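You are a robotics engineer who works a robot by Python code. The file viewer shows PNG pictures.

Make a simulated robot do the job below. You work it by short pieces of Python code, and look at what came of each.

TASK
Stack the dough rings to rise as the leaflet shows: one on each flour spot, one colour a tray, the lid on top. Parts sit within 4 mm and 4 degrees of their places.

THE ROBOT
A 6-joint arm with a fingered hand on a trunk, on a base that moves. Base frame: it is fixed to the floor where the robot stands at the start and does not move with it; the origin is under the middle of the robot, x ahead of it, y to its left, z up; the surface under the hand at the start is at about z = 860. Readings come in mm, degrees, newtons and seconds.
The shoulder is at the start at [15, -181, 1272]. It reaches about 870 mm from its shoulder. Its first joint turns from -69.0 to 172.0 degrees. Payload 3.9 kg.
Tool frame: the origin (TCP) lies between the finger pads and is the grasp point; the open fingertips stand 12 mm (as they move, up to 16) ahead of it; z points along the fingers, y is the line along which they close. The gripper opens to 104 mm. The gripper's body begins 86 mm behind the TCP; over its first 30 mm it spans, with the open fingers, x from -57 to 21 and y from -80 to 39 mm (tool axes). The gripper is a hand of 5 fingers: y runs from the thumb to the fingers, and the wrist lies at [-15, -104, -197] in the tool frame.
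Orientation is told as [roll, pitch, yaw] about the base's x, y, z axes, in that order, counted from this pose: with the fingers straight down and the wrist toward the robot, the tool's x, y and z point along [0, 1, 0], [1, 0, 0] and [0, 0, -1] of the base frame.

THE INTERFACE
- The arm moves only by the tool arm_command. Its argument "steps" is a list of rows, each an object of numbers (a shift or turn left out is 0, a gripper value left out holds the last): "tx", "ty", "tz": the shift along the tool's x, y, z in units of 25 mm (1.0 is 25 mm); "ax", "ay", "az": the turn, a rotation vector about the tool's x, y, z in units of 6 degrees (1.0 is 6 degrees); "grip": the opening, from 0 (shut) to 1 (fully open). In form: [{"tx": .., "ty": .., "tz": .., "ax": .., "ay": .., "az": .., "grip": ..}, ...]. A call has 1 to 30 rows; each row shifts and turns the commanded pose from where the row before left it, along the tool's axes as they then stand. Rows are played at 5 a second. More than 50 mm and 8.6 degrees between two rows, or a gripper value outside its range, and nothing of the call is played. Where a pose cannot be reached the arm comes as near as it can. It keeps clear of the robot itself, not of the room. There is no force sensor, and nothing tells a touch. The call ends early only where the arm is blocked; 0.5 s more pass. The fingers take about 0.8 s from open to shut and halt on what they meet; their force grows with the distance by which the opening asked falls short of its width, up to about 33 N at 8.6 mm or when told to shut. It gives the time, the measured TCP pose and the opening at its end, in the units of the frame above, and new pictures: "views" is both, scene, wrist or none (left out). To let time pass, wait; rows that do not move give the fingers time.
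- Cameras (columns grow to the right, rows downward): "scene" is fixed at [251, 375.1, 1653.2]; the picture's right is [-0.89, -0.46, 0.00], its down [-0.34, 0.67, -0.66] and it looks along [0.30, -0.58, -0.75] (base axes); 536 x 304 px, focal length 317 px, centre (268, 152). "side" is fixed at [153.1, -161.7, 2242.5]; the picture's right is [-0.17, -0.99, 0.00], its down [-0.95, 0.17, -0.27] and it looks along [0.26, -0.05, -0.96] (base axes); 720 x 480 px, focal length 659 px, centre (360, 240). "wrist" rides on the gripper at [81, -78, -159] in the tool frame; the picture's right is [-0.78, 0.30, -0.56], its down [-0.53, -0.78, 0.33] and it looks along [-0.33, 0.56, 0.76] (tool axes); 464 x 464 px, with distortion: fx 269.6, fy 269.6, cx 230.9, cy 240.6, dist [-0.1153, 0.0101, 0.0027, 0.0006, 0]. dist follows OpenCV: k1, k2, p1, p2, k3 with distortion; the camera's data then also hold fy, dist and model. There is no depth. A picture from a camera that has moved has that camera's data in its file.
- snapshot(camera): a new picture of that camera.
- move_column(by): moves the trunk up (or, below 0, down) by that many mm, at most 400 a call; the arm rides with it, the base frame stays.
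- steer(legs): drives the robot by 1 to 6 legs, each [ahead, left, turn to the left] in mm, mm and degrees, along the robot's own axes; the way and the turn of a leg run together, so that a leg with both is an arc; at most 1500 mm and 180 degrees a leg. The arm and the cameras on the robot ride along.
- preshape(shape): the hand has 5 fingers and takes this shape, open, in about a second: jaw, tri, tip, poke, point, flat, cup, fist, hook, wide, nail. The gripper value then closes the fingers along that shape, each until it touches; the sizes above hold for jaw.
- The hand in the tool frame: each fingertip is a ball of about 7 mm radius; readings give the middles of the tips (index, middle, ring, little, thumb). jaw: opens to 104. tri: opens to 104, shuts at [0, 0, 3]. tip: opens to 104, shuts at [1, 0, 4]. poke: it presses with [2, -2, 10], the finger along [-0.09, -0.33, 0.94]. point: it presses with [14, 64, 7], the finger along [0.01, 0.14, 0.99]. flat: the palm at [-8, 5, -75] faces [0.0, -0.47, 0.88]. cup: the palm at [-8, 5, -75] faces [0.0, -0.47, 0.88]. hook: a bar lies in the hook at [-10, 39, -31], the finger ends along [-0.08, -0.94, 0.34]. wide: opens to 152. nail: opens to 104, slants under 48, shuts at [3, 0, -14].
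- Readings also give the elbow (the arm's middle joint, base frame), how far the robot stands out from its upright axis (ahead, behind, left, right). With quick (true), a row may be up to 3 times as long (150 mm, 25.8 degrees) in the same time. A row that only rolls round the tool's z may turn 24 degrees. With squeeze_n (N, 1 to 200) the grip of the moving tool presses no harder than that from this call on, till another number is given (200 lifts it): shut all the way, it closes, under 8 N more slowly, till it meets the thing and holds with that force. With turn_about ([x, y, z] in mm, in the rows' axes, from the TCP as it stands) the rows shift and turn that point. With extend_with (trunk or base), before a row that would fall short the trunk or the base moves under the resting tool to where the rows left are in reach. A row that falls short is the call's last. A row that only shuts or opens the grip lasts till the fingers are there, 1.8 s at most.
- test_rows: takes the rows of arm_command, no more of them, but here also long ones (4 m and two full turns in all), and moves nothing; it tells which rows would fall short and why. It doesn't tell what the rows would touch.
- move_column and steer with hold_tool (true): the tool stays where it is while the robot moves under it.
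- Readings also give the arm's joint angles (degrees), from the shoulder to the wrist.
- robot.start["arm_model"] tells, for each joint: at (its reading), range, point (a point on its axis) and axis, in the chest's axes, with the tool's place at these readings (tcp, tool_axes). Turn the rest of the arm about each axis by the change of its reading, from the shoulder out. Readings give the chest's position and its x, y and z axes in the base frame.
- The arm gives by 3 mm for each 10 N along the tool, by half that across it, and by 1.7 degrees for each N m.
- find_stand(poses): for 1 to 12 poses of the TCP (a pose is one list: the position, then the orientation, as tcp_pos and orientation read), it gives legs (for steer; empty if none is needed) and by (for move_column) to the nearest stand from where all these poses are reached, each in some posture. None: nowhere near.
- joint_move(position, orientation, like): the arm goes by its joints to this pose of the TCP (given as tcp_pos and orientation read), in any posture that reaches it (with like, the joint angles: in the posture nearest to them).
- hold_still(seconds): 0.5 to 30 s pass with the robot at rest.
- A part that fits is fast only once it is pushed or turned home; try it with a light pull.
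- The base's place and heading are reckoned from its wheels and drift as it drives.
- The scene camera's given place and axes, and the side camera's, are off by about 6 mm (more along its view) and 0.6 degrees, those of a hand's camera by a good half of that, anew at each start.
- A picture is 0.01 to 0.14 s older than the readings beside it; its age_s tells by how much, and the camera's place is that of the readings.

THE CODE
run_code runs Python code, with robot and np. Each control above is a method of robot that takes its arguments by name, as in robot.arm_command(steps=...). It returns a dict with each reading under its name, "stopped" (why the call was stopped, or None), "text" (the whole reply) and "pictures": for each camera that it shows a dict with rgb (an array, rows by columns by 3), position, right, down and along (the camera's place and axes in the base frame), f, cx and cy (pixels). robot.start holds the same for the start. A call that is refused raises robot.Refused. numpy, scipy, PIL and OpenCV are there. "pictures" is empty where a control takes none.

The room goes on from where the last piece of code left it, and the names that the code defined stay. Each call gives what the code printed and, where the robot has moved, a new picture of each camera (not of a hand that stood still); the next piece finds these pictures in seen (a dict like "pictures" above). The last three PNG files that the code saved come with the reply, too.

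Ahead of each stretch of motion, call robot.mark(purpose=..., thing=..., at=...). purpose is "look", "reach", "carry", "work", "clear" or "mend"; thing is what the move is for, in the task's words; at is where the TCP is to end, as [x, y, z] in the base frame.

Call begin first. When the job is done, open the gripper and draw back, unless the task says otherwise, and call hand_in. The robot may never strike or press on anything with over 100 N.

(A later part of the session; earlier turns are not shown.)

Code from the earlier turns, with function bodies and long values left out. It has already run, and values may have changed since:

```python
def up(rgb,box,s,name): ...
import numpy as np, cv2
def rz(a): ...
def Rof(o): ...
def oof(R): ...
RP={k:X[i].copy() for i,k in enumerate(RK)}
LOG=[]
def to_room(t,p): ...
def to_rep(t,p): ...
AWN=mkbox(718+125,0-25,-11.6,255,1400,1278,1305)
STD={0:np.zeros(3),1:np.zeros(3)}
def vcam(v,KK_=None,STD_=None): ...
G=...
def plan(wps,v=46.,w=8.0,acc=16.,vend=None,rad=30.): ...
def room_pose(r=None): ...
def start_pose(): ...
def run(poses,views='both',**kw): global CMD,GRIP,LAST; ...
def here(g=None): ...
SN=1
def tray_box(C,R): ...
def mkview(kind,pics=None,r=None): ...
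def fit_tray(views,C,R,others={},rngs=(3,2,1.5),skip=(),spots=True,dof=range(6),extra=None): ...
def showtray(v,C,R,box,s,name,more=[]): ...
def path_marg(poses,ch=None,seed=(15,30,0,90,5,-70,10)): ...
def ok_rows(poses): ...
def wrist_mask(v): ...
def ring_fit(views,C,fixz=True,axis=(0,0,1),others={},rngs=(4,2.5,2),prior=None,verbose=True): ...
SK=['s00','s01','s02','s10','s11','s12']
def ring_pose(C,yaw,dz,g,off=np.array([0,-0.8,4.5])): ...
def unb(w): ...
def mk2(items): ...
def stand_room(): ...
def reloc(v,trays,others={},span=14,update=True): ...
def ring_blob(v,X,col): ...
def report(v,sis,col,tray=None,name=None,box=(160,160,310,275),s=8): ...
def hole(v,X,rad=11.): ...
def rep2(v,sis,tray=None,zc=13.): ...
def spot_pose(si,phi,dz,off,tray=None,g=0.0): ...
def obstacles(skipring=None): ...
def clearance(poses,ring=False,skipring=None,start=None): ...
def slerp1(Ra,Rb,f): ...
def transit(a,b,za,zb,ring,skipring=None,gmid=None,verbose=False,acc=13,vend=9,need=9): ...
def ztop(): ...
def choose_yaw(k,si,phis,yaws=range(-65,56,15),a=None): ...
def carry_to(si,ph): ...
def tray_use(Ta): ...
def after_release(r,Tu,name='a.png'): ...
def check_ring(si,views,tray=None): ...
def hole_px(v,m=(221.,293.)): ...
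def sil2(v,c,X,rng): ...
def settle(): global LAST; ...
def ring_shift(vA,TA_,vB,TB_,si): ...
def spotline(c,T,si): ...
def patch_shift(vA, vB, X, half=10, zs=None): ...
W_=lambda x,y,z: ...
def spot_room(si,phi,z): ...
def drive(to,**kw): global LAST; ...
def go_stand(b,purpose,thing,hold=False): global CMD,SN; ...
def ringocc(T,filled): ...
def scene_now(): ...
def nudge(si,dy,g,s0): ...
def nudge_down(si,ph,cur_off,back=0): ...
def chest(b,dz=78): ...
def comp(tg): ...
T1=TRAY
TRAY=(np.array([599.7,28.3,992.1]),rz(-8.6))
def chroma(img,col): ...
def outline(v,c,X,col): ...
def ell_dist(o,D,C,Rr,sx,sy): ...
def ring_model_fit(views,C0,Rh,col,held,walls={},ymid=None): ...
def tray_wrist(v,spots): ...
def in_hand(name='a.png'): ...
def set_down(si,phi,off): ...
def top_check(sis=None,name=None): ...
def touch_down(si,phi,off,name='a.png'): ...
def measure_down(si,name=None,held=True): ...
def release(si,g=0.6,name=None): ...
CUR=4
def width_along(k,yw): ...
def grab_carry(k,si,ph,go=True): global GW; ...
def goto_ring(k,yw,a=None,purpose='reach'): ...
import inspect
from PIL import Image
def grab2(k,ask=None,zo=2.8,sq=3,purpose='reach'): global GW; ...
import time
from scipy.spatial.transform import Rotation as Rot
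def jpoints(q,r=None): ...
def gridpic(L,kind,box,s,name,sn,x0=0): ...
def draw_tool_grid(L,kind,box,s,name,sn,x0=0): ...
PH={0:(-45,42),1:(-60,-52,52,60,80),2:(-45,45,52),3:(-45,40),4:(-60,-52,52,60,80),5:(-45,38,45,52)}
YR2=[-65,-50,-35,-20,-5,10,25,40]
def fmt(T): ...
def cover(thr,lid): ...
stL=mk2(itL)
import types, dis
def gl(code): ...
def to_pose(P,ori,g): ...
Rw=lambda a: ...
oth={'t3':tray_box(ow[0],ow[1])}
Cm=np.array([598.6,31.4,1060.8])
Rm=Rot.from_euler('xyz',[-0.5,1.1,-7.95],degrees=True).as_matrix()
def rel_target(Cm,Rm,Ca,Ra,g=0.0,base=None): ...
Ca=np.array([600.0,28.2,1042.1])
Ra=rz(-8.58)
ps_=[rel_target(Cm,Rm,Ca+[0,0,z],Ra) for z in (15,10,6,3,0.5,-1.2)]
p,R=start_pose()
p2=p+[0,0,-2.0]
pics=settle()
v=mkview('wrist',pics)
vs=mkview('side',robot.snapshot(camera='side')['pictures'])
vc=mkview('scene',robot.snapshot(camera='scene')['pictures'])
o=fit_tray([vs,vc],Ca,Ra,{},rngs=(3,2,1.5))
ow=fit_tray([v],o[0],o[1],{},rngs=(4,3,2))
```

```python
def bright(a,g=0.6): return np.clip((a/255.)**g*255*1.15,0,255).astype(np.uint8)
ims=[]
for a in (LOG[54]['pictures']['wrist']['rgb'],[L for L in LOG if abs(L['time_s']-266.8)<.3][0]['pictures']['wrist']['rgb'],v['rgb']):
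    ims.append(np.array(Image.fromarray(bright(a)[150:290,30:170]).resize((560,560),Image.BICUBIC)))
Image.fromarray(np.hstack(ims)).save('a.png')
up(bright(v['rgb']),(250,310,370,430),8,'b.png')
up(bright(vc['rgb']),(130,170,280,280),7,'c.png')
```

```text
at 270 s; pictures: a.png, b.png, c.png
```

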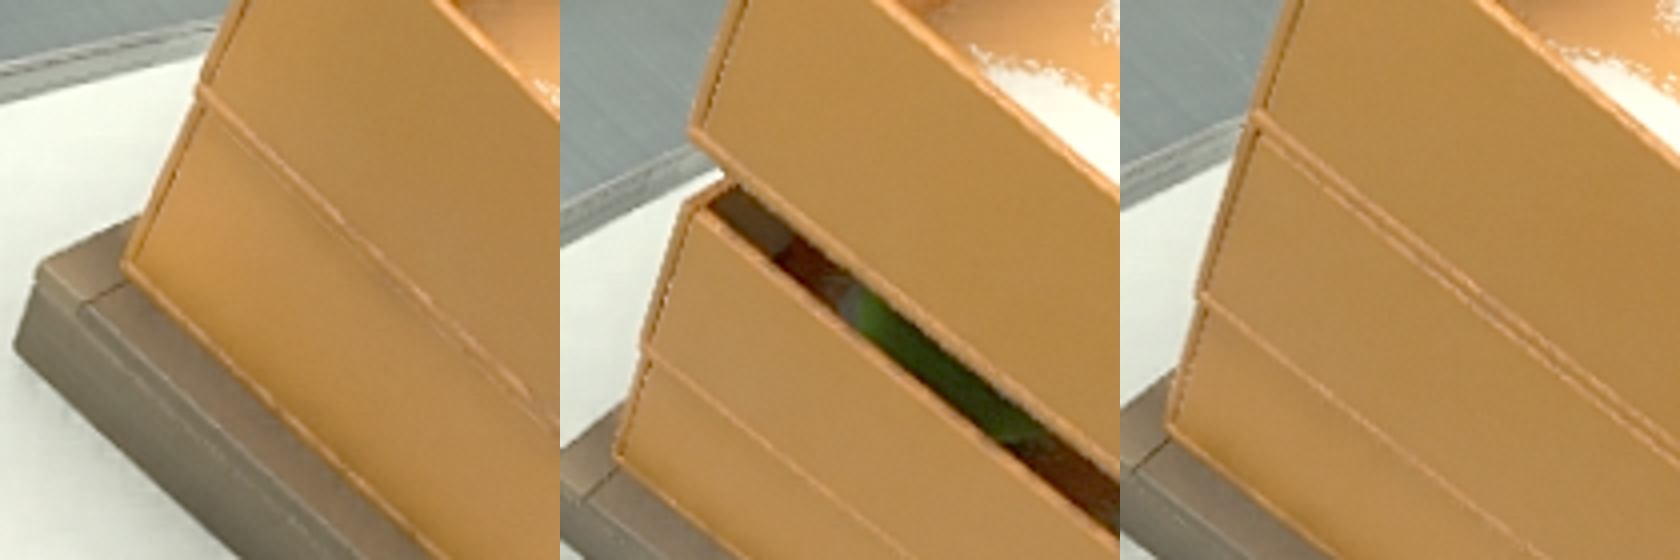

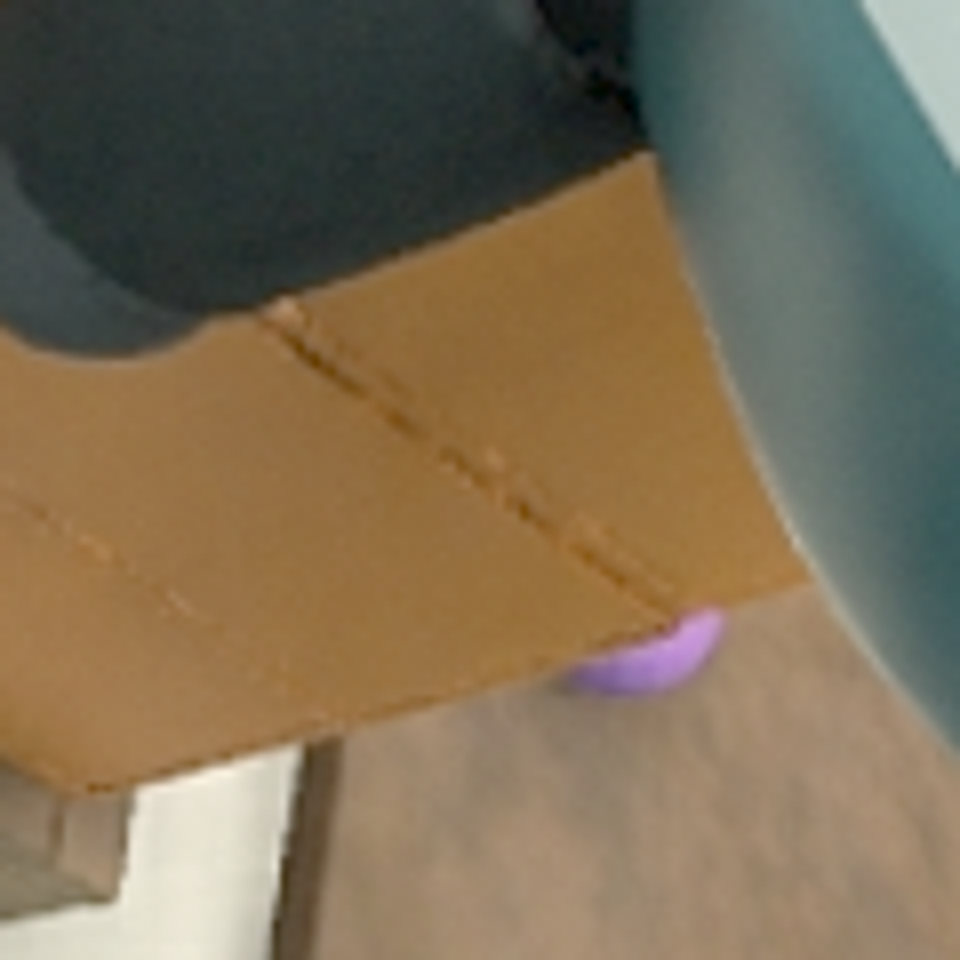

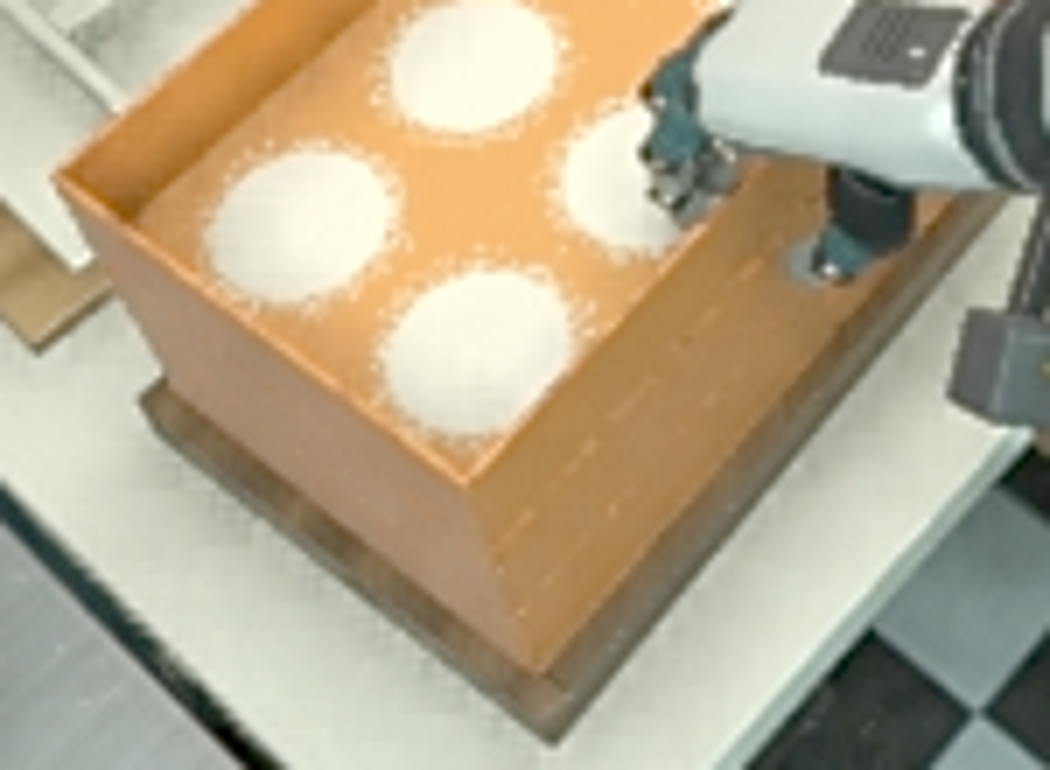

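```python
T2=TRAY; TRAY=(np.array([600.4,28.3,1041.8]),rz(-8.35)); TYAW=-8.35; FILLED=[]; LEVEL=3; THING='purple ring'; AIM=np.array([0.,0,0])
STK={'s':(np.array([852.,-34,892]),rz(-14),np.array([95.,135,19]))}
ob=obstacles(None)
for o_ in (ob[0] if isinstance(ob,tuple) else ob): print(str(o_).replace('\n',' ')[:200])
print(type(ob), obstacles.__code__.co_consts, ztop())
GW=44.5/104
a=(here()[0]+[0,0,66],here()[1],0.4)
print(choose_yaw((1,0),3,[40,45],yaws=[-65,-50,-35,-20,-5,10,25,40],a=a))
print(choose_yaw((0,1),0,[42],yaws=[-65,-50,-35,-20,-5,10,25,40],a=unb(spot_pose(3,40,0,np.array([0,-1,5.]),None,0.6))))
```

```text
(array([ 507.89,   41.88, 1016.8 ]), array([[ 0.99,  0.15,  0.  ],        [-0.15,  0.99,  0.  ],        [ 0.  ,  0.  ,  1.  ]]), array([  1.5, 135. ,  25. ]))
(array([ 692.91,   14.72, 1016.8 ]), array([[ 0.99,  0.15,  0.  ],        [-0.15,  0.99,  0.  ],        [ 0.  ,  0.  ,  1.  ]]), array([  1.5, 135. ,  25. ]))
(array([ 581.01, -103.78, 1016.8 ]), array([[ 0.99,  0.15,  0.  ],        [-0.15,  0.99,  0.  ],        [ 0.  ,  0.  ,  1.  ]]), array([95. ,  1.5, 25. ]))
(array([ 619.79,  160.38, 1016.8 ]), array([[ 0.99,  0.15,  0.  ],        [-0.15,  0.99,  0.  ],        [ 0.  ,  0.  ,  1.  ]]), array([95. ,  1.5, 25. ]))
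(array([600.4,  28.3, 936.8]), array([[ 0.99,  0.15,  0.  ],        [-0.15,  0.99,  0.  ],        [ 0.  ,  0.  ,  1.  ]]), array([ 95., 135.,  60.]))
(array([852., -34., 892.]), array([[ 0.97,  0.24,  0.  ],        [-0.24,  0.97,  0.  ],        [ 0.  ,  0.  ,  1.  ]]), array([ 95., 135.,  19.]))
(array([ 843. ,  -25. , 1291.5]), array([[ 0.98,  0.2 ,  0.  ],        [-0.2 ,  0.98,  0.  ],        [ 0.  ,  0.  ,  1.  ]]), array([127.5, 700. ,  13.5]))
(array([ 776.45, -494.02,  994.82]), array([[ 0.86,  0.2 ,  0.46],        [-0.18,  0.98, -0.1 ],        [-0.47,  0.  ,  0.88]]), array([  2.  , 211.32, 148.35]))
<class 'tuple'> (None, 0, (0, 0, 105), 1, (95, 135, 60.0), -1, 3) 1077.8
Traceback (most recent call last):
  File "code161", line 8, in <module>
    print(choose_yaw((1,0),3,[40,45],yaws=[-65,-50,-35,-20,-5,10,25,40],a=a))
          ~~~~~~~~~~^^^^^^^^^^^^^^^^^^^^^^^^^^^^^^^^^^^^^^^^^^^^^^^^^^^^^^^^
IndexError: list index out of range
at 270 s; pictures: none, as the robot has not moved
```

```python
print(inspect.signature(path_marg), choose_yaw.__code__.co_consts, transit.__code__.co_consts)
for k in [(1,0),(0,1)]:
  for yw in (-65,-50,-35,-20,-5,10,25,40,55):
    g=ring_pose(RP[k],yw,0,0.67); g2=ring_pose(RP[k],yw,55,0.67); g3=ring_pose(RP[k],yw,190,0.67)
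    m=stL((-44,81,35),78)[k] if False else None
    try: c=clearance([g,g2],False,k,start=g)
    except Exception as e: c=str(e)
    try: c3=clearance([g2,g3],False,k,start=g2)
    except Exception as e: c3=str(e)
    f_=lambda c:(np.round(np.min(c[0] if isinstance(c,tuple) else c),1) if not isinstance(c,str) else c)
    print(k,yw,f_(c),f_(c3))
o=stL((-44,81,35),78); print({k:v.round() for k,v in o.items()}, YR2)
```

```text
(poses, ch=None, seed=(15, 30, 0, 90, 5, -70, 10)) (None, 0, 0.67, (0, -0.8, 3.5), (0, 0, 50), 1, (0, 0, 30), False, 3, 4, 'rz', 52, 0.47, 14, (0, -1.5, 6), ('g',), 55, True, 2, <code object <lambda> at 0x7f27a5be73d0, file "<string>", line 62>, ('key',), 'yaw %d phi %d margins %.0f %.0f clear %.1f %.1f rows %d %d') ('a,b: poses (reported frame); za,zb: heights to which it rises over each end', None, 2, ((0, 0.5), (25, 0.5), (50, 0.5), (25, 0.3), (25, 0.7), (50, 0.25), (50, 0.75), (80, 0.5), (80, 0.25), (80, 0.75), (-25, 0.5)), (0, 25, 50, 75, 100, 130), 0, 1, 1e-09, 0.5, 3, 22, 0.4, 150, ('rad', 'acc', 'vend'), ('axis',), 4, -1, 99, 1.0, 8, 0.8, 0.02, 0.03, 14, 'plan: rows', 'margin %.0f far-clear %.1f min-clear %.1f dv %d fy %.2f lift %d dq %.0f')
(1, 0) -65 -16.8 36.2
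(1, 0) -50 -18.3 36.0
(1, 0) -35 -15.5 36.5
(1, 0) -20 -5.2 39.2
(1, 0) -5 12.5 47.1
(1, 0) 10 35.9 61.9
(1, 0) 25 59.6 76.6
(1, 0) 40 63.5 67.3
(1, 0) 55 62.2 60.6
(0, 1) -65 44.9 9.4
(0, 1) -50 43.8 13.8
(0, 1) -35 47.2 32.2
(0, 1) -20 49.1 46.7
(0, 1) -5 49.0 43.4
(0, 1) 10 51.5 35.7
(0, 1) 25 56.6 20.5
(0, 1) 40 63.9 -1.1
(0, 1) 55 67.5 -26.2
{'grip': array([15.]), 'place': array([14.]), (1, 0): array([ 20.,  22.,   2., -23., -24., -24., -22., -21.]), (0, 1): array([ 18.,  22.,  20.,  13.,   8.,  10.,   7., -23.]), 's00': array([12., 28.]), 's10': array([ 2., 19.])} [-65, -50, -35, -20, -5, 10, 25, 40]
at 270 s; pictures: none, as the robot has not moved
```

```python
t0=time.time()
itY={(1,0):[[RP[(1,0)][0],RP[(1,0)][1],z,0,0,y] for z in (890,1000) for y in (0,12,25,40)],
     (0,4):[[RP[(0,4)][0],RP[(0,4)][1],z,0,0,y] for z in (890,945) for y in (-50,-35,-20,-5)],
     'lid':[[852,-34,895,0,0,y] for y in (-3,)]*2,'lidpl':[[600,28,z,0,0,y] for z in (1066,1100) for y in (2,)]}
for si in (0,1): itY[SK[si]]=[spot_room(si,ph,z) for z in (1015,1079) for ph in PH[si]]
stY=mk2(itY); TY={}
for b in [(bx,by,h) for bx in (70,95,120,145,170) for by in range(80,321,30) for h in (4,9,14,19,24) if 0.98*bx-0.2*by<=114]:
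    TY[b]={k:x.max() for k,x in stY(b,78).items()}
for b,T_ in sorted(TY.items(),key=lambda x:-min(x[1][k] for k in [(1,0),'s00','lid','lidpl']))[:8]: print(b,fmt(T_))
print()
for b,T_ in sorted(TY.items(),key=lambda x:-min(x[1][k] for k in [(0,4),'s01','lid']))[:8]: print(b,fmt(T_))
print(time.time()-t0)
up(bright(vs['rgb'],0.9),(170,70,330,170),7,'a.png'); up(bright(vc['rgb'],0.9),(110,115,210,215),9,'b.png')
```

```text
(170, 320, 4) lid:6 lidpl:7 s00:13 s01:27
(145, 230, 4) lidpl:2 s00:6 s01:12
(145, 200, 4) lid:4 s01:8
(145, 170, 4) lid:5 s01:6
(120, 110, 9) 04:18 s01:7
(145, 260, 4) 10:3 lidpl:4 s00:8 s01:17
(170, 290, 4) lid:10 lidpl:7 s00:9 s01:25
(120, 80, 9) 10:17 04:23 s01:4

(120, 140, 14) 04:12 lid:8 s00:3 s01:12
(120, 110, 14) 04:11 lid:8 s01:9
(120, 80, 14) 04:6 lid:7 s01:7
(95, 140, 19) 04:4 lid:3 lidpl:3 s00:12 s01:20
(95, 110, 19) 04:5 lid:2 lidpl:4 s00:7 s01:15
(95, 80, 19) 04:3 s00:2 s01:11
(145, 170, 9) lid:12 s01:10
(95, 110, 24) lid:10 lidpl:2 s00:12 s01:25
7.384850263595581
at 270 s; pictures: a.png, b.png
```

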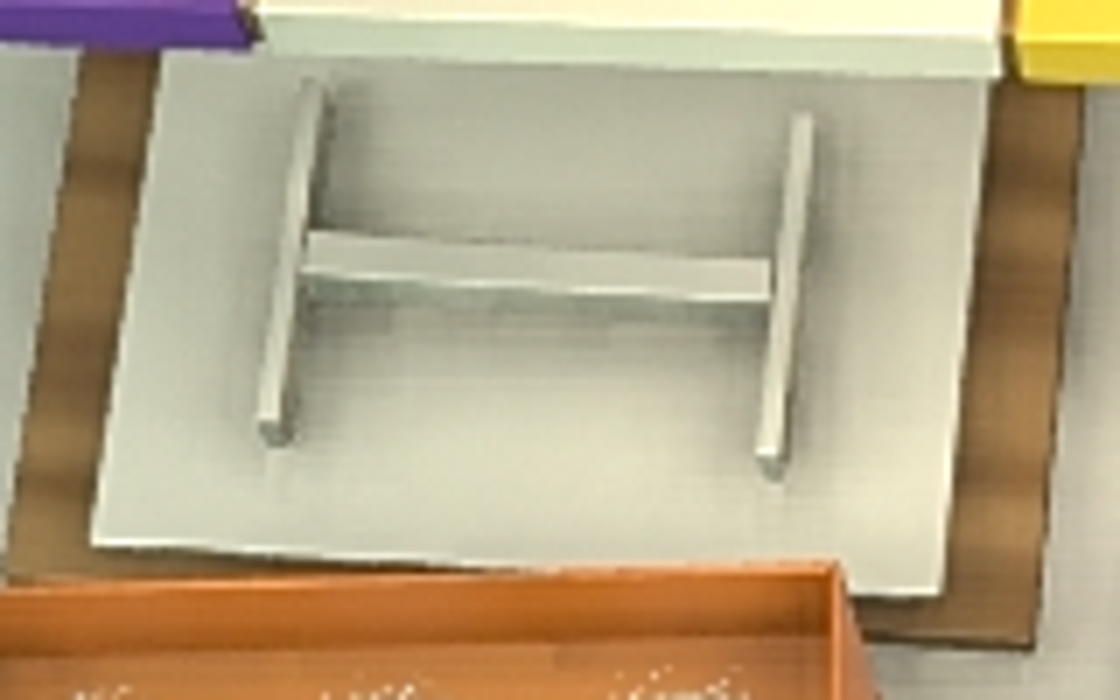

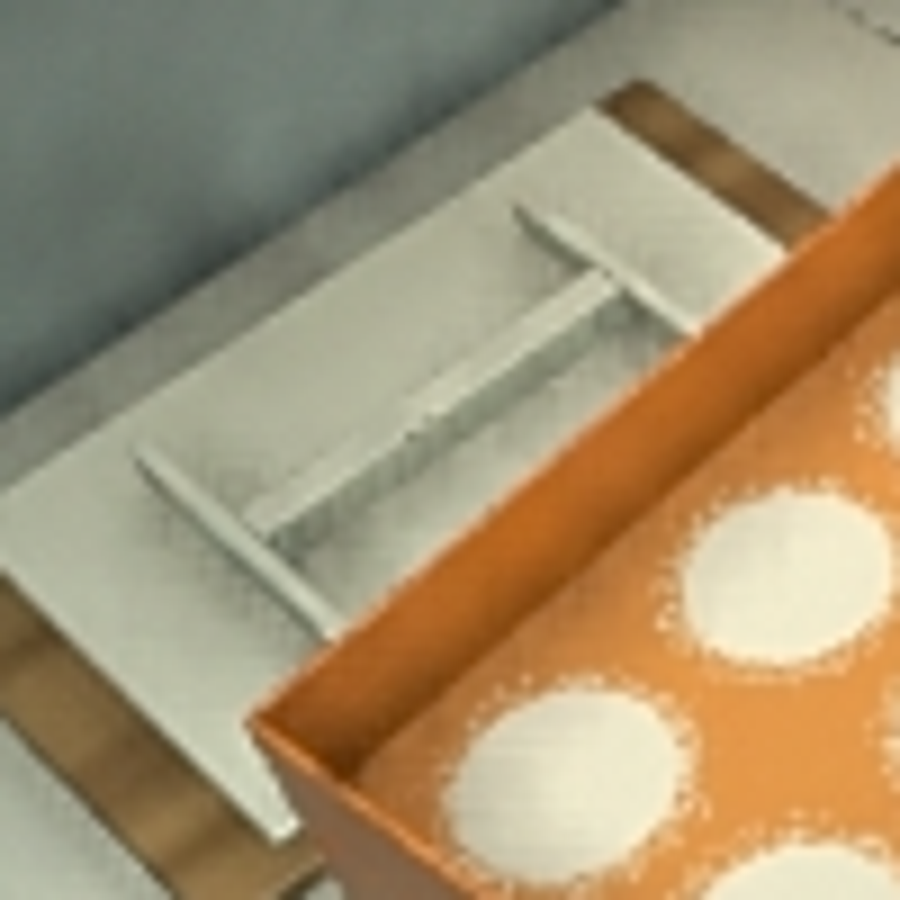

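```python
t0=time.time()
itX={(1,0):[[RP[(1,0)][0],RP[(1,0)][1],z,0,0,y] for z in (890,1060) for y in (0,12,25,40)]}
for k in [(2,3),(2,4),(2,5)]: itX[k]=[[RP[k][0],RP[k][1],z,0,0,y] for z in (890,945) for y in (-72,-60,-45,-30,-10,10,30)]
for si in (0,1,2,4,5): itX[SK[si]]=[spot_room(si,ph,z) for z in (1015,1079) for ph in PH[si]]
stX=mk2(itX); TX={}
for b in [(bx,by,h) for bx in (-90,-70,-50,-30,-10) for by in range(50,171,30) for h in (5,8,11,14,17)]:
    TX[b]=stX(b,78)
L_=sorted(TX.items(),key=lambda x:-min(q.max() for q in x[1].values()))
for b,T_ in L_[:10]: print(b,fmt({k:q.max() for k,q in T_.items()}))
for k,q in L_[0][1].items(): print(k,q.round())
print(time.time()-t0)
```

```text
(-70, 110, 14) 10:26 23:25 24:19 25:13 s00:14 s01:19 s02:24 s11:18 s12:20
(-30, 140, 11) 10:29 23:18 24:15 25:12 s00:13 s01:24 s02:24 s11:14 s12:19
(-70, 80, 14) 10:27 23:28 24:19 25:16 s00:11 s01:19 s02:24 s11:16 s12:19
(-70, 110, 11) 10:24 23:30 24:24 25:12 s00:11 s01:16 s02:22 s11:17 s12:19
(-50, 110, 11) 10:28 23:29 24:22 25:16 s00:10 s01:21 s02:26 s11:16 s12:17
(-30, 140, 8) 10:28 23:31 24:24 25:10 s00:10 s01:21 s02:24 s11:14 s12:16
(-30, 110, 11) 10:31 23:20 24:12 25:14 s00:9 s01:22 s02:24 s11:14 s12:16
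(-90, 80, 17) 10:25 23:25 24:16 25:14 s00:9 s01:16 s02:22 s11:21 s12:21
(-10, 140, 8) 10:31 23:22 24:18 25:15 s00:9 s01:21 s02:22 s11:11 s12:15
(-70, 50, 14) 10:28 23:27 24:20 25:15 s00:9 s01:18 s02:24 s11:16 s12:18
(1, 0) [26. 25. 23. 17.]
(2, 3) [ 26.  17. -20. -22. -22.  -6.  11.]
(2, 4) [ 20.  11. -20. -21.  -6.   7. -23.]
(2, 5) [ 12.  14.  10.   5. -23. -28. -33.]
s00 [-22.  15.]
s01 [ 20.  14. -21. -23.]
s02 [24. 22.]
s11 [19. 16. 12.  9.  6.]
s12 [21. 20.]
6.634689807891846
at 270 s; pictures: none, as the robot has not moved
```

```python
k=(0,1)
for yw in (-35,-25,-15):
    g=unb(ring_pose(RP[k],yw,50,0.8,np.array([0,-.8,3.5]))); a=here(); a1=(a[0]+[0,0,48],a[1],0.25)
    b=transit(a1,g,ztop()+4,G['rz']+70,False,k,verbose=True)
    g0=ring_pose(RP[k],yw,24,GW); s=unb(spot_pose(3,40,14,np.array([0,-1.5,6.]),None,GW)); b2=transit(g0,s,G['rz']+52,ztop()+14,True,k,verbose=True)
print([round(float(width_along(k,y)),1) for y in (-35,-25,-15)])
```

```text
plan: rows 15 margin 11 far-clear 9.5 min-clear 7.2 dv 80 fy 0.75 lift 0 dq 10
plan: rows 19 margin 10 far-clear 3.5 min-clear 3.5 dv 50 fy 0.25 lift 25 dq 8
plan: rows 15 margin -8 far-clear 10.6 min-clear 7.2 dv 80 fy 0.75 lift 0 dq 15
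plan: rows 18 margin 4 far-clear 0.6 min-clear 0.6 dv 80 fy 0.25 lift 25 dq 11
plan: rows 15 margin -21 far-clear 13.2 min-clear 7.2 dv 80 fy 0.75 lift 0 dq 13
plan: rows 18 margin -24 far-clear 9.2 min-clear 9.2 dv 50 fy 0.25 lift 50 dq 13
[55.2, 56.0, 56.0]
at 270 s; pictures: none, as the robot has not moved
```

```python
yw=-35; g0=ring_pose(RP[k],yw,24,GW); s=unb(spot_pose(3,40,14,np.array([0,-1.5,6.]),None,GW)); b2=transit(g0,s,G['rz']+52,ztop()+14,True,k,verbose=True)
pl=b2[1]; t0=time.time(); pm=path_marg(pl); t1=time.time(); cl=clearance(pl,True,k,start=g0); print(time.time()-t1,t1-t0)
print(type(pm),[np.shape(x) for x in pm] if isinstance(pm,tuple) else np.shape(pm), type(cl),[np.shape(x) for x in cl] if isinstance(cl,tuple) else np.shape(cl))
print(pm); print(cl)
for P in pl: print(P[0].round(),np.round(oof(P[1])))
```

```text
plan: rows 19 margin 10 far-clear 3.5 min-clear 3.5 dv 50 fy 0.25 lift 25 dq 8
0.012195348739624023 0.043045997619628906
<class 'tuple'> [(19, 7), (19,)] <class 'tuple'> [(55,), (55, 3)]
(array([[ -6.49,  59.76,   0.  ,  71.07,  27.42, -55.95,  69.  ],
       [-10.19,  64.21,   0.  ,  75.03,  30.88, -56.93,  72.11],
       [-14.4 ,  69.69,   0.  ,  80.58,  34.51, -58.17,  76.26],
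       [-12.68,  70.58,   0.  ,  86.32,  34.43, -62.79,  76.4 ],
       [ -6.43,  67.51,   0.  ,  90.52,  32.24, -69.7 ,  72.59],
       [  1.68,  62.07,   0.  ,  93.39,  28.65, -77.36,  66.71],
       [  8.75,  56.32,   0.  ,  95.64,  24.88, -83.63,  60.54],
       [ 14.24,  50.88,   0.  ,  97.64,  21.57, -88.25,  54.43],
       [ 18.33,  45.82,   0.  ,  99.58,  18.97, -91.5 ,  48.38],
       [ 21.2 ,  41.15,   0.  , 101.53,  17.19, -93.66,  42.32],
       [ 23.05,  36.81,   0.  , 103.53,  16.3 , -94.96,  36.15],
       [ 24.13,  32.69,   0.  , 105.47,  16.2 , -95.68,  29.71],
       [ 25.35,  28.3 ,   0.  , 106.79,  16.19, -96.42,  22.95],
       [ 26.81,  23.67,   0.  , 107.42,  16.17, -97.29,  15.99],
       [ 28.02,  19.57,   0.  , 107.33,  16.12, -97.85,   9.92],
       [ 26.33,  17.99,   0.  , 106.31,  15.57, -95.13,   7.8 ],
       [ 24.09,  17.52,   0.  , 104.99,  14.91, -91.66,   7.4 ],
       [ 22.83,  17.2 ,   0.  , 104.03,  14.5 , -89.5 ,   7.13],
       [ 22.37,  17.07,   0.  , 103.65,  14.35, -88.68,   7.02]]), array([25.83, 20.35, 12.29,  9.83, 12.81, 18.65, 24.47, 26.75, 23.5 , 21.34, 20.04, 19.32, 18.58, 17.71, 17.15, 19.87, 23.34, 25.5 , 26.32]))
(array([67.71, 70.3 , 72.86, 75.5 , 78.4 , 80.63, 82.63, 84.41, 86.19, 84.95, 82.6 , 80.59, 78.93, 74.26, 61.5 , 48.74, 36.33, 23.96, 12.7 ,  4.5 ,  3.49,
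        7.85, 12.07, 15.68, 20.87, 28.46, 32.94, 37.25, 41.6 , 45.42, 49.11, 53.04, 57.21, 61.63, 66.33, 71.29, 69.81, 65.61, 61.61, 56.95, 52.54, 47.99,
       43.2 , 38.08, 31.76, 25.67, 21.9 , 19.39, 18.44, 17.78, 15.87, 14.23, 13.51, 12.89, 12.4 ]), array([[ 643.73, -322.71,  924.98],
       [ 643.76, -322.23,  931.95],
       [ 643.78, -321.75,  938.93],
       [ 643.81, -321.26,  945.9 ],
       [ 644.09, -316.36,  954.44],
       [ 644.37, -311.45,  962.98],
       [ 644.65, -306.54,  971.52],
       [ 645.35, -294.32,  979.05],
       [ 646.05, -282.09,  986.59],
       [ 646.75, -269.87,  994.13],
       [ 647.48, -257.12, 1001.36],
       [ 648.21, -244.37, 1008.59],
       [ 648.94, -231.63, 1015.82],
       [ 649.61, -218.9 , 1022.96],
       [ 650.27, -206.18, 1030.1 ],
       [ 650.93, -193.46, 1037.23],
       [ 650.9 , -181.  , 1043.37],
       [ 650.87, -168.54, 1049.5 ],
       [ 650.84, -156.08, 1055.64],
       [ 649.95, -143.94, 1060.54],
       [ 649.06, -131.79, 1065.45],
       [ 648.18, -119.65, 1070.36],
       [ 646.44, -107.83, 1074.04],
       [ 644.7 ,  -96.01, 1077.72],
       [ 642.96,  -84.19, 1081.4 ],
       [ 640.37,  -72.68, 1083.85],
       [ 637.77,  -61.18, 1086.31],
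       [ 635.18,  -49.68, 1088.76],
       [ 631.73,  -38.49, 1089.99],
       [ 628.29,  -27.31, 1091.21],
       [ 624.84,  -16.13, 1092.44],
       [ 620.62,   -5.24, 1092.54],
       [ 616.39,    5.66, 1092.65],
       [ 612.17,   16.55, 1092.76],
       [ 607.8 ,   27.39, 1092.65],
       [ 603.43,   38.22, 1092.55],
       [ 599.06,   49.06, 1092.45],
       [ 594.69,   59.9 , 1092.35],
       [ 590.32,   70.74, 1092.25],
       [ 585.95,   81.58, 1092.14],
       [ 582.18,   90.92, 1091.5 ],
       [ 578.42,  100.26, 1090.85],
       [ 574.65,  109.6 , 1090.2 ],
       [ 573.51,  112.43, 1083.68],
       [ 572.37,  115.27, 1077.16],
       [ 571.22,  118.1 , 1070.63],
       [ 571.22,  118.11, 1063.17],
       [ 571.22,  118.11, 1055.71],
       [ 571.22,  118.11, 1048.25],
       [ 571.22,  118.11, 1043.65],
       [ 571.22,  118.11, 1039.06],
       [ 571.22,  118.11, 1034.47],
       [ 571.22,  118.11, 1032.75],
       [ 571.22,  118.11, 1031.02],
       [ 571.22,  118.11, 1029.3 ]]))
[ 643. -328.  925.] [  0.   0. -36.]
[ 643. -327.  946.] [  0.   0. -36.]
[ 644. -312.  972.] [  0.   0. -34.]
[ 647. -276.  994.] [  0.   0. -32.]
[ 650. -237. 1016.] [  0.   0. -29.]
[ 652. -199. 1037.] [  0.   0. -26.]
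[ 652. -162. 1056.] [  0.   0. -23.]
[ 650. -125. 1070.] [  0.   0. -18.]
[ 645.  -90. 1081.] [  0.   0. -13.]
[ 638.  -55. 1089.] [ 0.  0. -7.]
[ 628.  -22. 1092.] [ 0.  0. -0.]
[ 616.   11. 1093.] [0. 0. 7.]
[ 603.   44. 1092.] [ 0.  0. 15.]
[ 590.   77. 1092.] [ 0.  0. 22.]
[ 579.  105. 1090.] [ 0.  0. 29.]
[ 576.  113. 1071.] [ 0.  0. 31.]
[ 576.  113. 1048.] [ 0.  0. 31.]
[ 576.  113. 1034.] [ 0.  0. 31.]
[ 576.  113. 1029.] [ 0.  0. 31.]
at 270 s; pictures: none, as the robot has not moved
```

```python
def eval_path(pl,a,ring,k,near=28,nearb=None):
    Q,m=path_marg(pl); c,P=clearance(pl,ring,k,start=a)
    t=STD[SN]; ea=to_room(t,a[0]); eb=to_room(t,pl[-1][0])
    far=(np.hypot(*(P[:,:2]-ea[:2]).T)>near*.25)&(np.hypot(*(P[:,:2]-eb[:2]).T)>(nearb or near)*.25)
    dq=np.abs(np.diff(Q,axis=0)).max()
    return m.min(),(c[far].min() if far.any() else 99),c.min(),dq
def opt_path(a,b,za,zb,ring,k,secs=14,need=15,mneed=11,seed=0,acc=13,vend=9,v=46.,pitch=0):
    rng=np.random.default_rng(seed); ya,yb=oof(a[1])[2],oof(b[1])[2]
    def build(x):
        w1=(np.r_[a[0][:2],za+abs(x[0])],a[1],a[2]); w2=(np.r_[b[0][:2],zb+abs(x[1])],b[1],b[2]); ms=[]
        for j,f in enumerate((.33,.67)):
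            u=x[2+5*j:7+5*j]; P=w1[0]*(1-f)+w2[0]*f+u[:3]; ms.append((P,Rof([0,-abs(u[4])*pitch,ya+(yb-ya)*f+u[3]]),a[2]*(1-f)+b[2]*f))
        return plan([a,w1]+ms+[w2,b],acc=acc,vend=vend,rad=22,v=v)
    def cost(x):
        pl=build(x); m,c,cm,dq=eval_path(pl,a,ring,k)
        return 2*max(0,mneed-m)+1.5*max(0,need-c)+max(0,4-cm)*.5+max(0,dq-13)+.45*len(pl)+.006*np.abs(x[[0,1,2,3,4,7,8,9]]).sum()+.02*np.abs(x[[5,10]]).sum()+.03*np.abs(x[[6,11]]).sum()*pitch,(m,c,cm,dq,len(pl))
    sc=np.array([20,8,25,25,25,12,6,25,25,25,12,6.]); t0=time.time(); best=None
    dz=zb-za
    for x in [np.zeros(12)]+[np.array([0,0,dv,0,dz*.45 if dz>0 else -dz*.3,0,0,dv,0,dz*.3 if dz>0 else -dz*.45,0,0]) for dv in (0,30,60)]:
        c,i=cost(x)
        if best is None or c<best[0]: best=(c,x,i)
    n=0
    while time.time()-t0<secs:
        s=(1.2 if n%3==0 else .45 if n%3==1 else .2); x=best[1]+sc*s*rng.normal(size=12)*(rng.random(12)<.4); c,i=cost(x); n+=1
        if c<best[0]: best=(c,x,i)
    print('opt: margin %.0f far-clear %.1f min-clear %.1f dq %.0f rows %d'%best[2],'evals',n)
    return build(best[1]),best[2]
pl,info=opt_path(g0,s,G['rz']+45,ztop()+4,True,k,secs=20)
for P in pl: print(P[0].round(),np.round(oof(P[1])))
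```

```text
opt: margin 19 far-clear 15.5 min-clear 12.4 dq 11 rows 18 evals 425
[ 643. -328.  925.] [  0.   0. -36.]
[ 644. -326.  947.] [  0.   0. -35.]
[ 656. -306.  966.] [  0.   0. -32.]
[ 678. -269.  984.] [  0.   0. -26.]
[ 699. -232. 1002.] [  0.   0. -20.]
[ 719. -196. 1020.] [  0.   0. -14.]
[ 722. -159. 1045.] [ 0.  0. -8.]
[ 715. -123. 1072.] [ 0.  0. -1.]
[ 709.  -87. 1099.] [0. 0. 5.]
[ 690.  -50. 1107.] [ 0.  0. 10.]
[ 664.  -13. 1102.] [ 0.  0. 15.]
[ 638.   25. 1096.] [ 0.  0. 20.]
[ 612.   62. 1091.] [ 0.  0. 24.]
[ 588.   96. 1086.] [ 0.  0. 29.]
[ 577.  112. 1071.] [ 0.  0. 31.]
[ 576.  113. 1049.] [ 0.  0. 31.]
[ 576.  113. 1035.] [ 0.  0. 31.]
[ 576.  113. 1029.] [ 0.  0. 31.]
at 270 s; pictures: none, as the robot has not moved
```

```python
def box_d(P,B): 
    L=np.abs((P-B[0])@B[1])-B[2]; return np.linalg.norm(np.maximum(L,0),axis=-1)+np.minimum(L.max(-1),0)
def awn_d(pl):
    t=STD[SN]; W=np.array([to_room(t,P[0]+P[1]@[-15,-104,-197.]) for P in pl]); W=np.vstack([W,(W[1:]+W[:-1])/2]); return (box_d(W,AWN)-62).min()
_ev=eval_path
def eval_path(pl,a,ring,k,near=28,nearb=None):
    m,c,cm,dq=_ev(pl,a,ring,k,near,nearb); return m,min(c,awn_d(pl)-20),cm,dq
pl,info=opt_path(g0,s,G['rz']+45,ztop()+4,True,k,secs=22); print(awn_d(pl))
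for P in pl: print(P[0].round(),np.round(oof(P[1])))
g=unb(ring_pose(RP[k],-35,50,0.8,np.array([0,-.8,3.5]))); a=here(); a1=(a[0]+[0,0,46],a[1],0.25)
pl1,info=opt_path(a1,g,ztop()-6,G['rz']+56,False,k,secs=22,need=20,pitch=1); print(awn_d(pl1))
for P in pl1: print(P[0].round(),np.round(oof(P[1])))
```

```text
opt: margin 11 far-clear 15.1 min-clear 12.4 dq 11 rows 17 evals 427
51.87012814954255
[ 643. -328.  925.] [  0.   0. -36.]
[ 644. -325.  946.] [  0.   0. -35.]
[ 649. -303.  971.] [  0.   0. -32.]
[ 657. -269. 1000.] [  0.   0. -26.]
[ 665. -234. 1029.] [  0.   0. -20.]
[ 672. -199. 1058.] [  0.   0. -14.]
[ 664. -162. 1074.] [ 0.  0. -8.]
[ 643. -121. 1079.] [0. 0. 0.]
[ 622.  -81. 1084.] [0. 0. 8.]
[ 610.  -37. 1085.] [ 0.  0. 13.]
[ 600.    7. 1084.] [ 0.  0. 19.]
[ 590.   52. 1084.] [ 0.  0. 24.]
[ 581.   92. 1083.] [ 0.  0. 29.]
[ 576.  112. 1071.] [ 0.  0. 31.]
[ 576.  113. 1049.] [ 0.  0. 31.]
[ 576.  113. 1035.] [ 0.  0. 31.]
[ 576.  113. 1029.] [ 0.  0. 31.]
opt: margin 13 far-clear 20.7 min-clear 10.7 dq 13 rows 16 evals 460
67.4287722548039
[ 514.   35. 1062.] [  1. -17.   1.]
[ 514.   35. 1083.] [  1. -17.   1.]
[ 524.   23. 1100.] [  1. -16.  -1.]
[ 551.   -9. 1097.] [  1. -12.  -4.]
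[ 579.  -41. 1094.] [ 1. -8. -8.]
[ 606.  -74. 1090.] [  0.  -4. -11.]
[ 623. -111. 1080.] [  0.  -3. -15.]
[ 636. -149. 1067.] [  0.  -3. -20.]
[ 650. -188. 1055.] [  0.  -2. -24.]
[ 662. -226. 1041.] [  0.  -2. -29.]
[ 658. -258. 1016.] [  0.  -1. -31.]
[ 652. -286.  990.] [  0.  -1. -33.]
[ 647. -309.  971.] [  0.  -0. -34.]
[ 644. -324.  956.] [  0.  -0. -35.]
[ 643. -330.  945.] [  0.  -0. -36.]
[ 643. -330.  940.] [  0.   0. -36.]
at 270 s; pictures: none, as the robot has not moved
```

```python
a=here(); a=(a[0],a[1],0.25); g=(g[0],g[1],0.9)
pl1,info=opt_path(a,g,1090,G['rz']+56,False,k,secs=20,need=20,pitch=1); print(awn_d(pl1))
for P in pl1: print(P[0].round(),np.round(oof(P[1])),round(P[2],2))
ok=info[0]>7 and info[1]>15 and ok_rows(pl1) and np.hypot(*(pl1[2][0]-a[0])[:2])<4
print(ok)
if ok:
    robot.mark(purpose='clear',thing='tray',at=[float(x) for x in a[0]+[0,0,80]])
    robot.mark(purpose='reach',thing=THING,at=[float(x) for x in g[0]])
    r=run(pl1,views=None)
    r=robot.preshape(shape='tip'); LAST=r; LOG.append(r); GRIP=1.0
    pics=settle(); v=mkview('wrist',pics)
    vs=mkview('side',robot.snapshot(camera='side')['pictures']); vc=mkview('scene',robot.snapshot(camera='scene')['pictures'])
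    o=fit_tray([vs,vc],TRAY[0],TRAY[1],{},rngs=(3,2,1.5)); o=fit_tray([vs,vc],TRAY[0],TRAY[1],{},rngs=(3,2,1.5),dof=[0,1,2,5])
    Cr=ring_fit([v],RP[k],rngs=(6,3,2)); print(Cr-RP[k])
```

```text
opt: margin 11 far-clear 22.4 min-clear -3.1 dq 11 rows 17 evals 426
60.21644933367402
[ 514.   35. 1017.] [  1. -17.   1.] 0.25
[ 514.   35. 1040.] [  1. -17.   1.] 0.25
[ 514.   35. 1075.] [  1. -17.   1.] 0.25
[ 527.   25. 1104.] [  1. -16.  -0.] 0.27
[ 563.   -1. 1099.] [  1. -12.  -3.] 0.32
[ 601.  -28. 1095.] [ 1. -8. -6.] 0.37
[ 638.  -54. 1090.] [ 1. -4. -9.] 0.42
[ 668.  -84. 1085.] [  0.  -1. -12.] 0.47
[ 668. -128. 1075.] [  0.  -0. -16.] 0.55
[ 665. -172. 1065.] [  0.  -0. -21.] 0.62
[ 662. -215. 1051.] [  0.  -0. -25.] 0.69
[ 657. -249. 1021.] [  0.  -0. -28.] 0.75
[ 652. -279.  993.] [  0.  -0. -31.] 0.81
[ 648. -302.  971.] [  0.  -0. -33.] 0.85
[ 645. -319.  955.] [  0.  -0. -35.] 0.88
[ 643. -329.  945.] [  0.  -0. -36.] 0.9
[ 643. -330.  940.] [  0.   0. -36.] 0.9
True
t 273.8 room [ 647.42 -323.08  941.9 ] [  0.2   -0.2  -34.75] err [4.09 1.09 1.65] [ 0.05 -0.28  0.25] w 95.3 q [-11.  64.   0.  76.  30. -57.  73.] chest z 1349.7
tray [ 600.35   28.59 1041.65] rpy [ 0.19  0.57 -8.18] res 0.58 619 inl 0.84
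tray [ 600.01   28.81 1041.43] rpy [ 0.    0.   -8.24] res 0.57 622 inl 0.83
Traceback (most recent call last):
  File "code169", line 14, in <module>
    Cr=ring_fit([v],RP[k],rngs=(6,3,2)); print(Cr-RP[k])
  File "code45", line 10, in ring_fit
    c=vcam(v); o=ring_obs(v,c,C,G['rR'],G['rr'],view_occ(v,others),rng*(1 if v['kind']=='wrist' else .6),axis); v['robs']=np.zeros((0,2))
  File "code22", line 70, in vcam
    return T2(STD_[v['stand']],c) if v['kind']=='wrist' else c
           ~~^^^^^^^^^^^^^^^^^^^^
TypeError: 'tuple' object is not callable
at 275 s; pictures: scene, wrist, side
```

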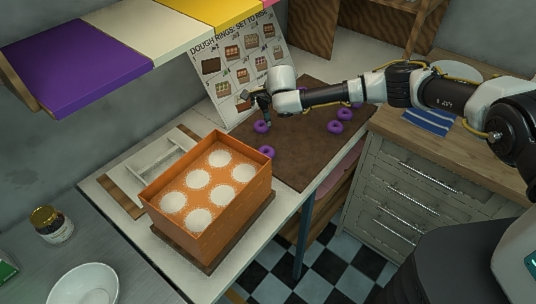

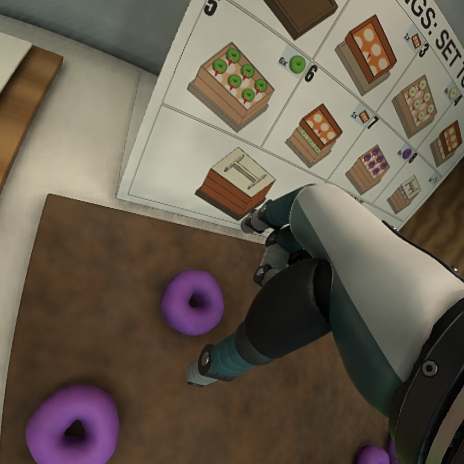

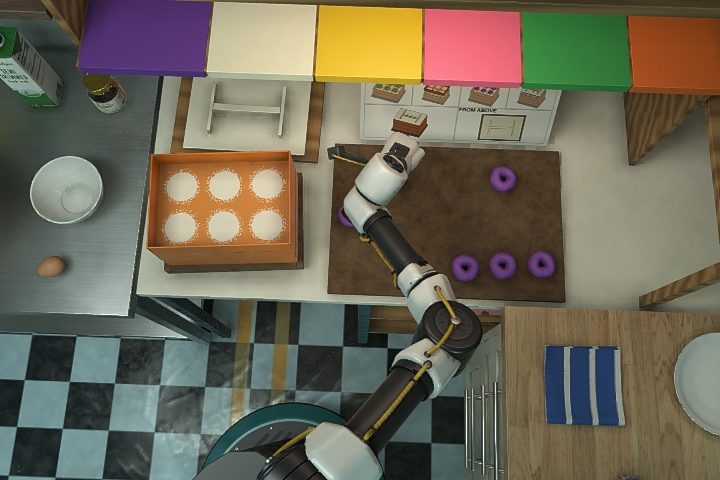

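```python
TRAY2=T2
def T2(t,c):
    R=rz(t[2]); d=dict(c); d['position']=to_room(t,np.array(c['position'],float))
    for kk in ('right','down','along'): d[kk]=R@np.array(c[kk],float)
    return d
allg2=set()
for n_,f_ in list(globals().items()):
    if isinstance(f_,types.FunctionType) and f_.__globals__ is globals(): allg2|=gl(f_.__code__)
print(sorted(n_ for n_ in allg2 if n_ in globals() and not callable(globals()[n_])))
print(vcam(vs).keys(), vcam(v).keys())
L_=[L for L in LOG if abs(L['time_s']-269.9)<.3][0]; vo=mkview('wrist',L_['pictures'],L_); fit_tray([vo],TRAY[0],TRAY[1],{},rngs=(4,3,2))
Cr=ring_fit([v],RP[k],rngs=(6,3,2)); print(Cr-RP[k]); print(ring_fit([v],RP[(1,0)],rngs=(6,3,2))-RP[(1,0)])
TRAY=(np.array([600.2,28.6,1041.7]),rz(-8.27)); TYAW=-8.27
reloc(v,[T1,TRAY2,TRAY],STK,6,update=False)
```

```text
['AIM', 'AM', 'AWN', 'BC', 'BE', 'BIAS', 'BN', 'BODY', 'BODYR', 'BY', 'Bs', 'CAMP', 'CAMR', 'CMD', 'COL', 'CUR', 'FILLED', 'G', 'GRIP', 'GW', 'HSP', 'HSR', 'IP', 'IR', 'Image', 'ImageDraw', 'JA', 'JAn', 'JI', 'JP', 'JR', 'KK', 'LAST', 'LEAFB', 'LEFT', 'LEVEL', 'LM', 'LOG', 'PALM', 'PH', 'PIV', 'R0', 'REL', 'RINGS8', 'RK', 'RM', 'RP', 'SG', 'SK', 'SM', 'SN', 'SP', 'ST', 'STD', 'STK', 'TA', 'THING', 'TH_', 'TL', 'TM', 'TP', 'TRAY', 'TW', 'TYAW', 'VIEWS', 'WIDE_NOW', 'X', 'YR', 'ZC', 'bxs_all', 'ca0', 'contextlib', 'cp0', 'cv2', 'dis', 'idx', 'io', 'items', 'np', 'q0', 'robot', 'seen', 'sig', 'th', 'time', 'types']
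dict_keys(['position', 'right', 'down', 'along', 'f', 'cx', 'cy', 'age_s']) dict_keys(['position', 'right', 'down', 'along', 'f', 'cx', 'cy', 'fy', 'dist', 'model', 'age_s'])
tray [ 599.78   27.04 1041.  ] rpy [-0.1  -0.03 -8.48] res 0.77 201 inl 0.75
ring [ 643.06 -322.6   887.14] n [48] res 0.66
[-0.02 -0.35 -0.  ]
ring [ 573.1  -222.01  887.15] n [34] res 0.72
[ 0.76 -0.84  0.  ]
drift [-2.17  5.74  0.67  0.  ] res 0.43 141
at 275 s; pictures: none, as the robot has not moved
```

```python
print(room_pose()[0], here()[0])
g=comp(ring_pose(RP[k],-35,0,0.67,np.array([0,-.8,3.6]))); a=here(); a=(a[0],a[1],1.0)
pl=plan([a,(g[0]+[0,0,22],g[1],0.7),g],v=24,acc=10,vend=8); print(len(pl),ok_rows(pl))
robot.mark(purpose='reach',thing=THING,at=[float(x) for x in g[0]]); run(pl,views='wrist',squeeze_n=3)
o=grab2(k,44.5,zo=3.0)
```

```text
[ 645.75 -322.86  940.79] [ 642.91 -329.89  940.25]
5 True
t 277.0 room [ 642.21 -322.35  890.8 ] [  0.1    0.1  -35.23] err [0.81 1.12 0.59] [ 0.06 -0.22 -0.01] w 71.5 q [ -4.  55.   0.  67.  23. -54.  68.] chest z 1349.7
ring vs map [ 1.3 -0.5] in tool [2.1 0.3 2.8] n 33 w 71.5 ring width 55.2 ask 44.5
t 278.0 room [ 641.29 -320.86  890.9 ] [  0.2    0.1  -35.23] err [-1.19  1.1   0.7 ] [ 0.14 -0.27 -0.01] w 45.8 q [ -4.  55.   0.  67.  22. -54.  68.] chest z 1349.7
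t 279.4 room [ 643.6  -321.83  914.1 ] [  0.2    0.1  -35.23] err [ 1.11  0.1  -0.1 ] [ 0.14 -0.27 -0.01] w 42.3 q [ -7.  59.   0.  72.  26. -56.  71.] chest z 1349.7
lifted: in hand [ 1.8 -2.1  4.8] tilt -8 sx 0.97 [41] w 42.3 [1.0, 26.8, 3.8] [-0.2, -29.2, 3.1]
at 279 s; pictures: scene, wrist, side
```

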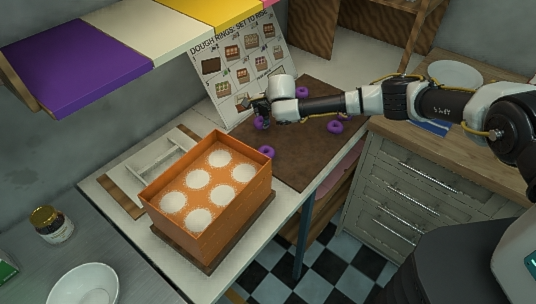

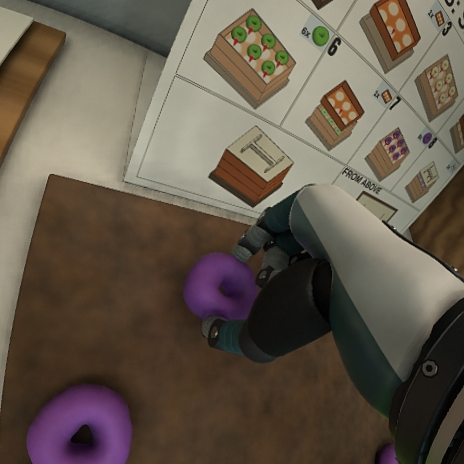

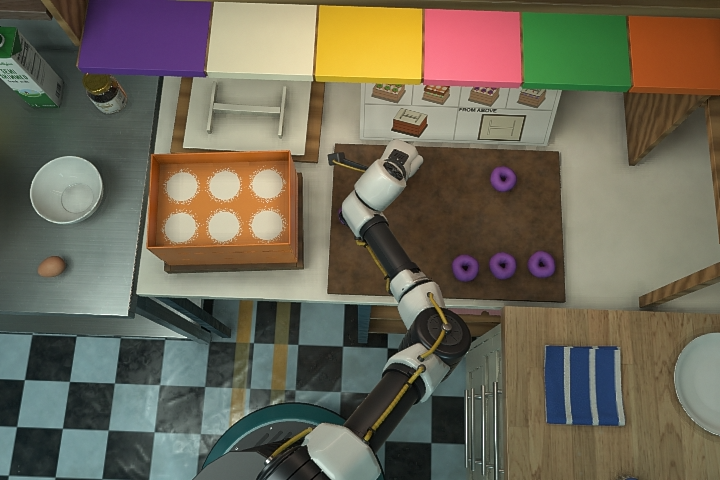

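```python
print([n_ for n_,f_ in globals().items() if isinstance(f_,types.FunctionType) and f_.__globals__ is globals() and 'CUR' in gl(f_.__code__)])
def carry2(si,ph,k,secs=22,mneed=10):
    global CUR
    CUR=si
    s=unb(spot_pose(si,ph,14,np.array([0,-1.5,6.]),None,GW)); a=here(); a=(a[0],a[1],GW)
    pl,info=opt_path(a,s,G['rz']+48,ztop()+6,True,k,secs=secs,need=18,mneed=mneed,acc=12,v=42.); print('awning',round(awn_d(pl)))
    if not(info[0]>4 and info[1]>12 and info[2]>5 and ok_rows(pl)): raise RuntimeError('no path')
    robot.mark(purpose='carry',thing=THING,at=[float(x) for x in s[0]]); run(pl,views='wrist'); return in_hand()
res=carry2(3,40,k); print(res)
```

```text
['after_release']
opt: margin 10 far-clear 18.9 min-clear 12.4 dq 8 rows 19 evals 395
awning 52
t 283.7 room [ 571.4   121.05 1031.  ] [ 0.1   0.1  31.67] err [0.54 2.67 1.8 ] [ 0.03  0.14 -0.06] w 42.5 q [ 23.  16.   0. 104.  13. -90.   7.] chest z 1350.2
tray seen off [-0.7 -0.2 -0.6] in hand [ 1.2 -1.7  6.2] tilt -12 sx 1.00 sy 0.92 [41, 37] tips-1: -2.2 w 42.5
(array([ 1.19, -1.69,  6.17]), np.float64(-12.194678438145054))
at 284 s; pictures: scene, wrist, side, a.png
```

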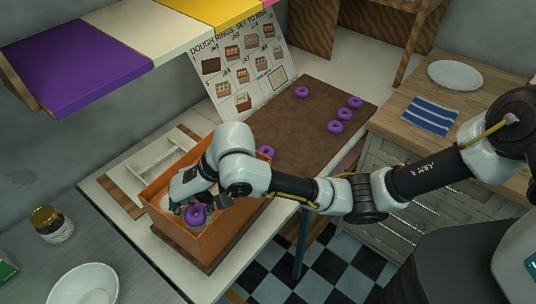

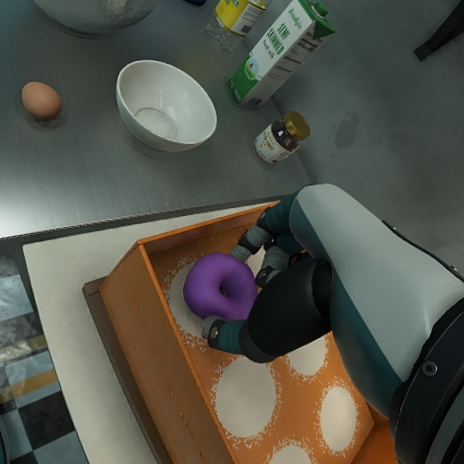

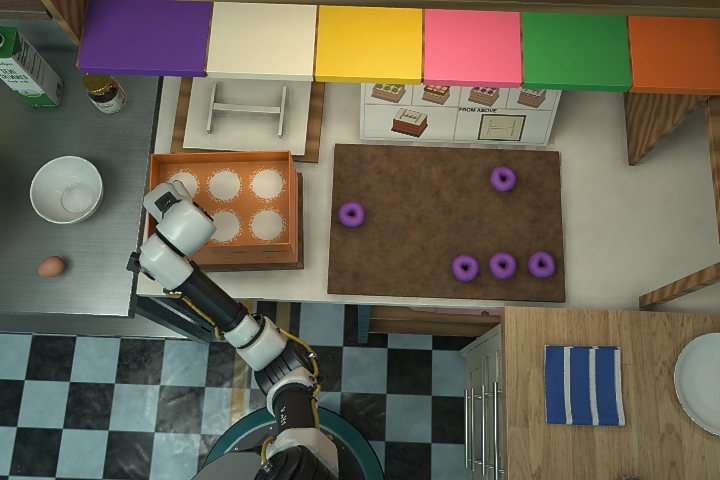

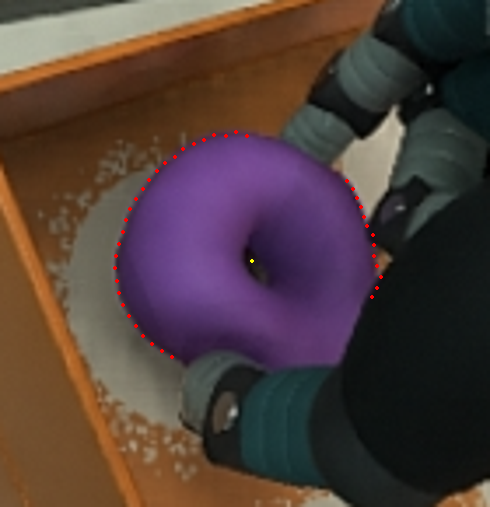

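```python
def put(si,ph,off,tol=1.8):
    d=touch_down(si,ph,np.array(off,float))
    if np.hypot(*d[:2])<tol: d=release(si,0.6,'a.png')
    else: print('NOT released')
    return d
d=put(3,40,[0.9,-1.7,5.6]); print(d,FILLED)
```

```text
t 284.6 room [ 571.53  118.55 1015.1 ] [ 0.1   0.1  31.67] err [1.02 1.91 1.16] [-0.05  0.17 -0.21] w 42.5 q [ 21.  16.   0. 103.  13. -87.   7.] chest z 1350.2
s10 off [-0.8 -0.1  0. ] in tool [ 0.9 -1.8  5.2] tilt -6 sx 1.04 sy 0.94 [40, 32] dT [-1.1 -0.2  0.8] w 42.5
t 285.6 room [ 571.15  117.25 1013.7 ] [ 0.1   0.1  31.67] err [ 0.62  0.61 -0.24] [-0.05  0.17 -0.21] w 61.8 q [ 21.  16.   0. 103.  13. -87.   7.] chest z 1350.2
s10 off [-0.5 -0.4 -0.1] in tool [ 0.4 -1.8  6. ] tilt -0 sx 1.07 sy 1.01 [49, 46] dT [-1.  -0.2  0.7] w 61.8
[-0.52 -0.44 -0.06] [3]
at 286 s; pictures: scene, wrist, side, a.png
```

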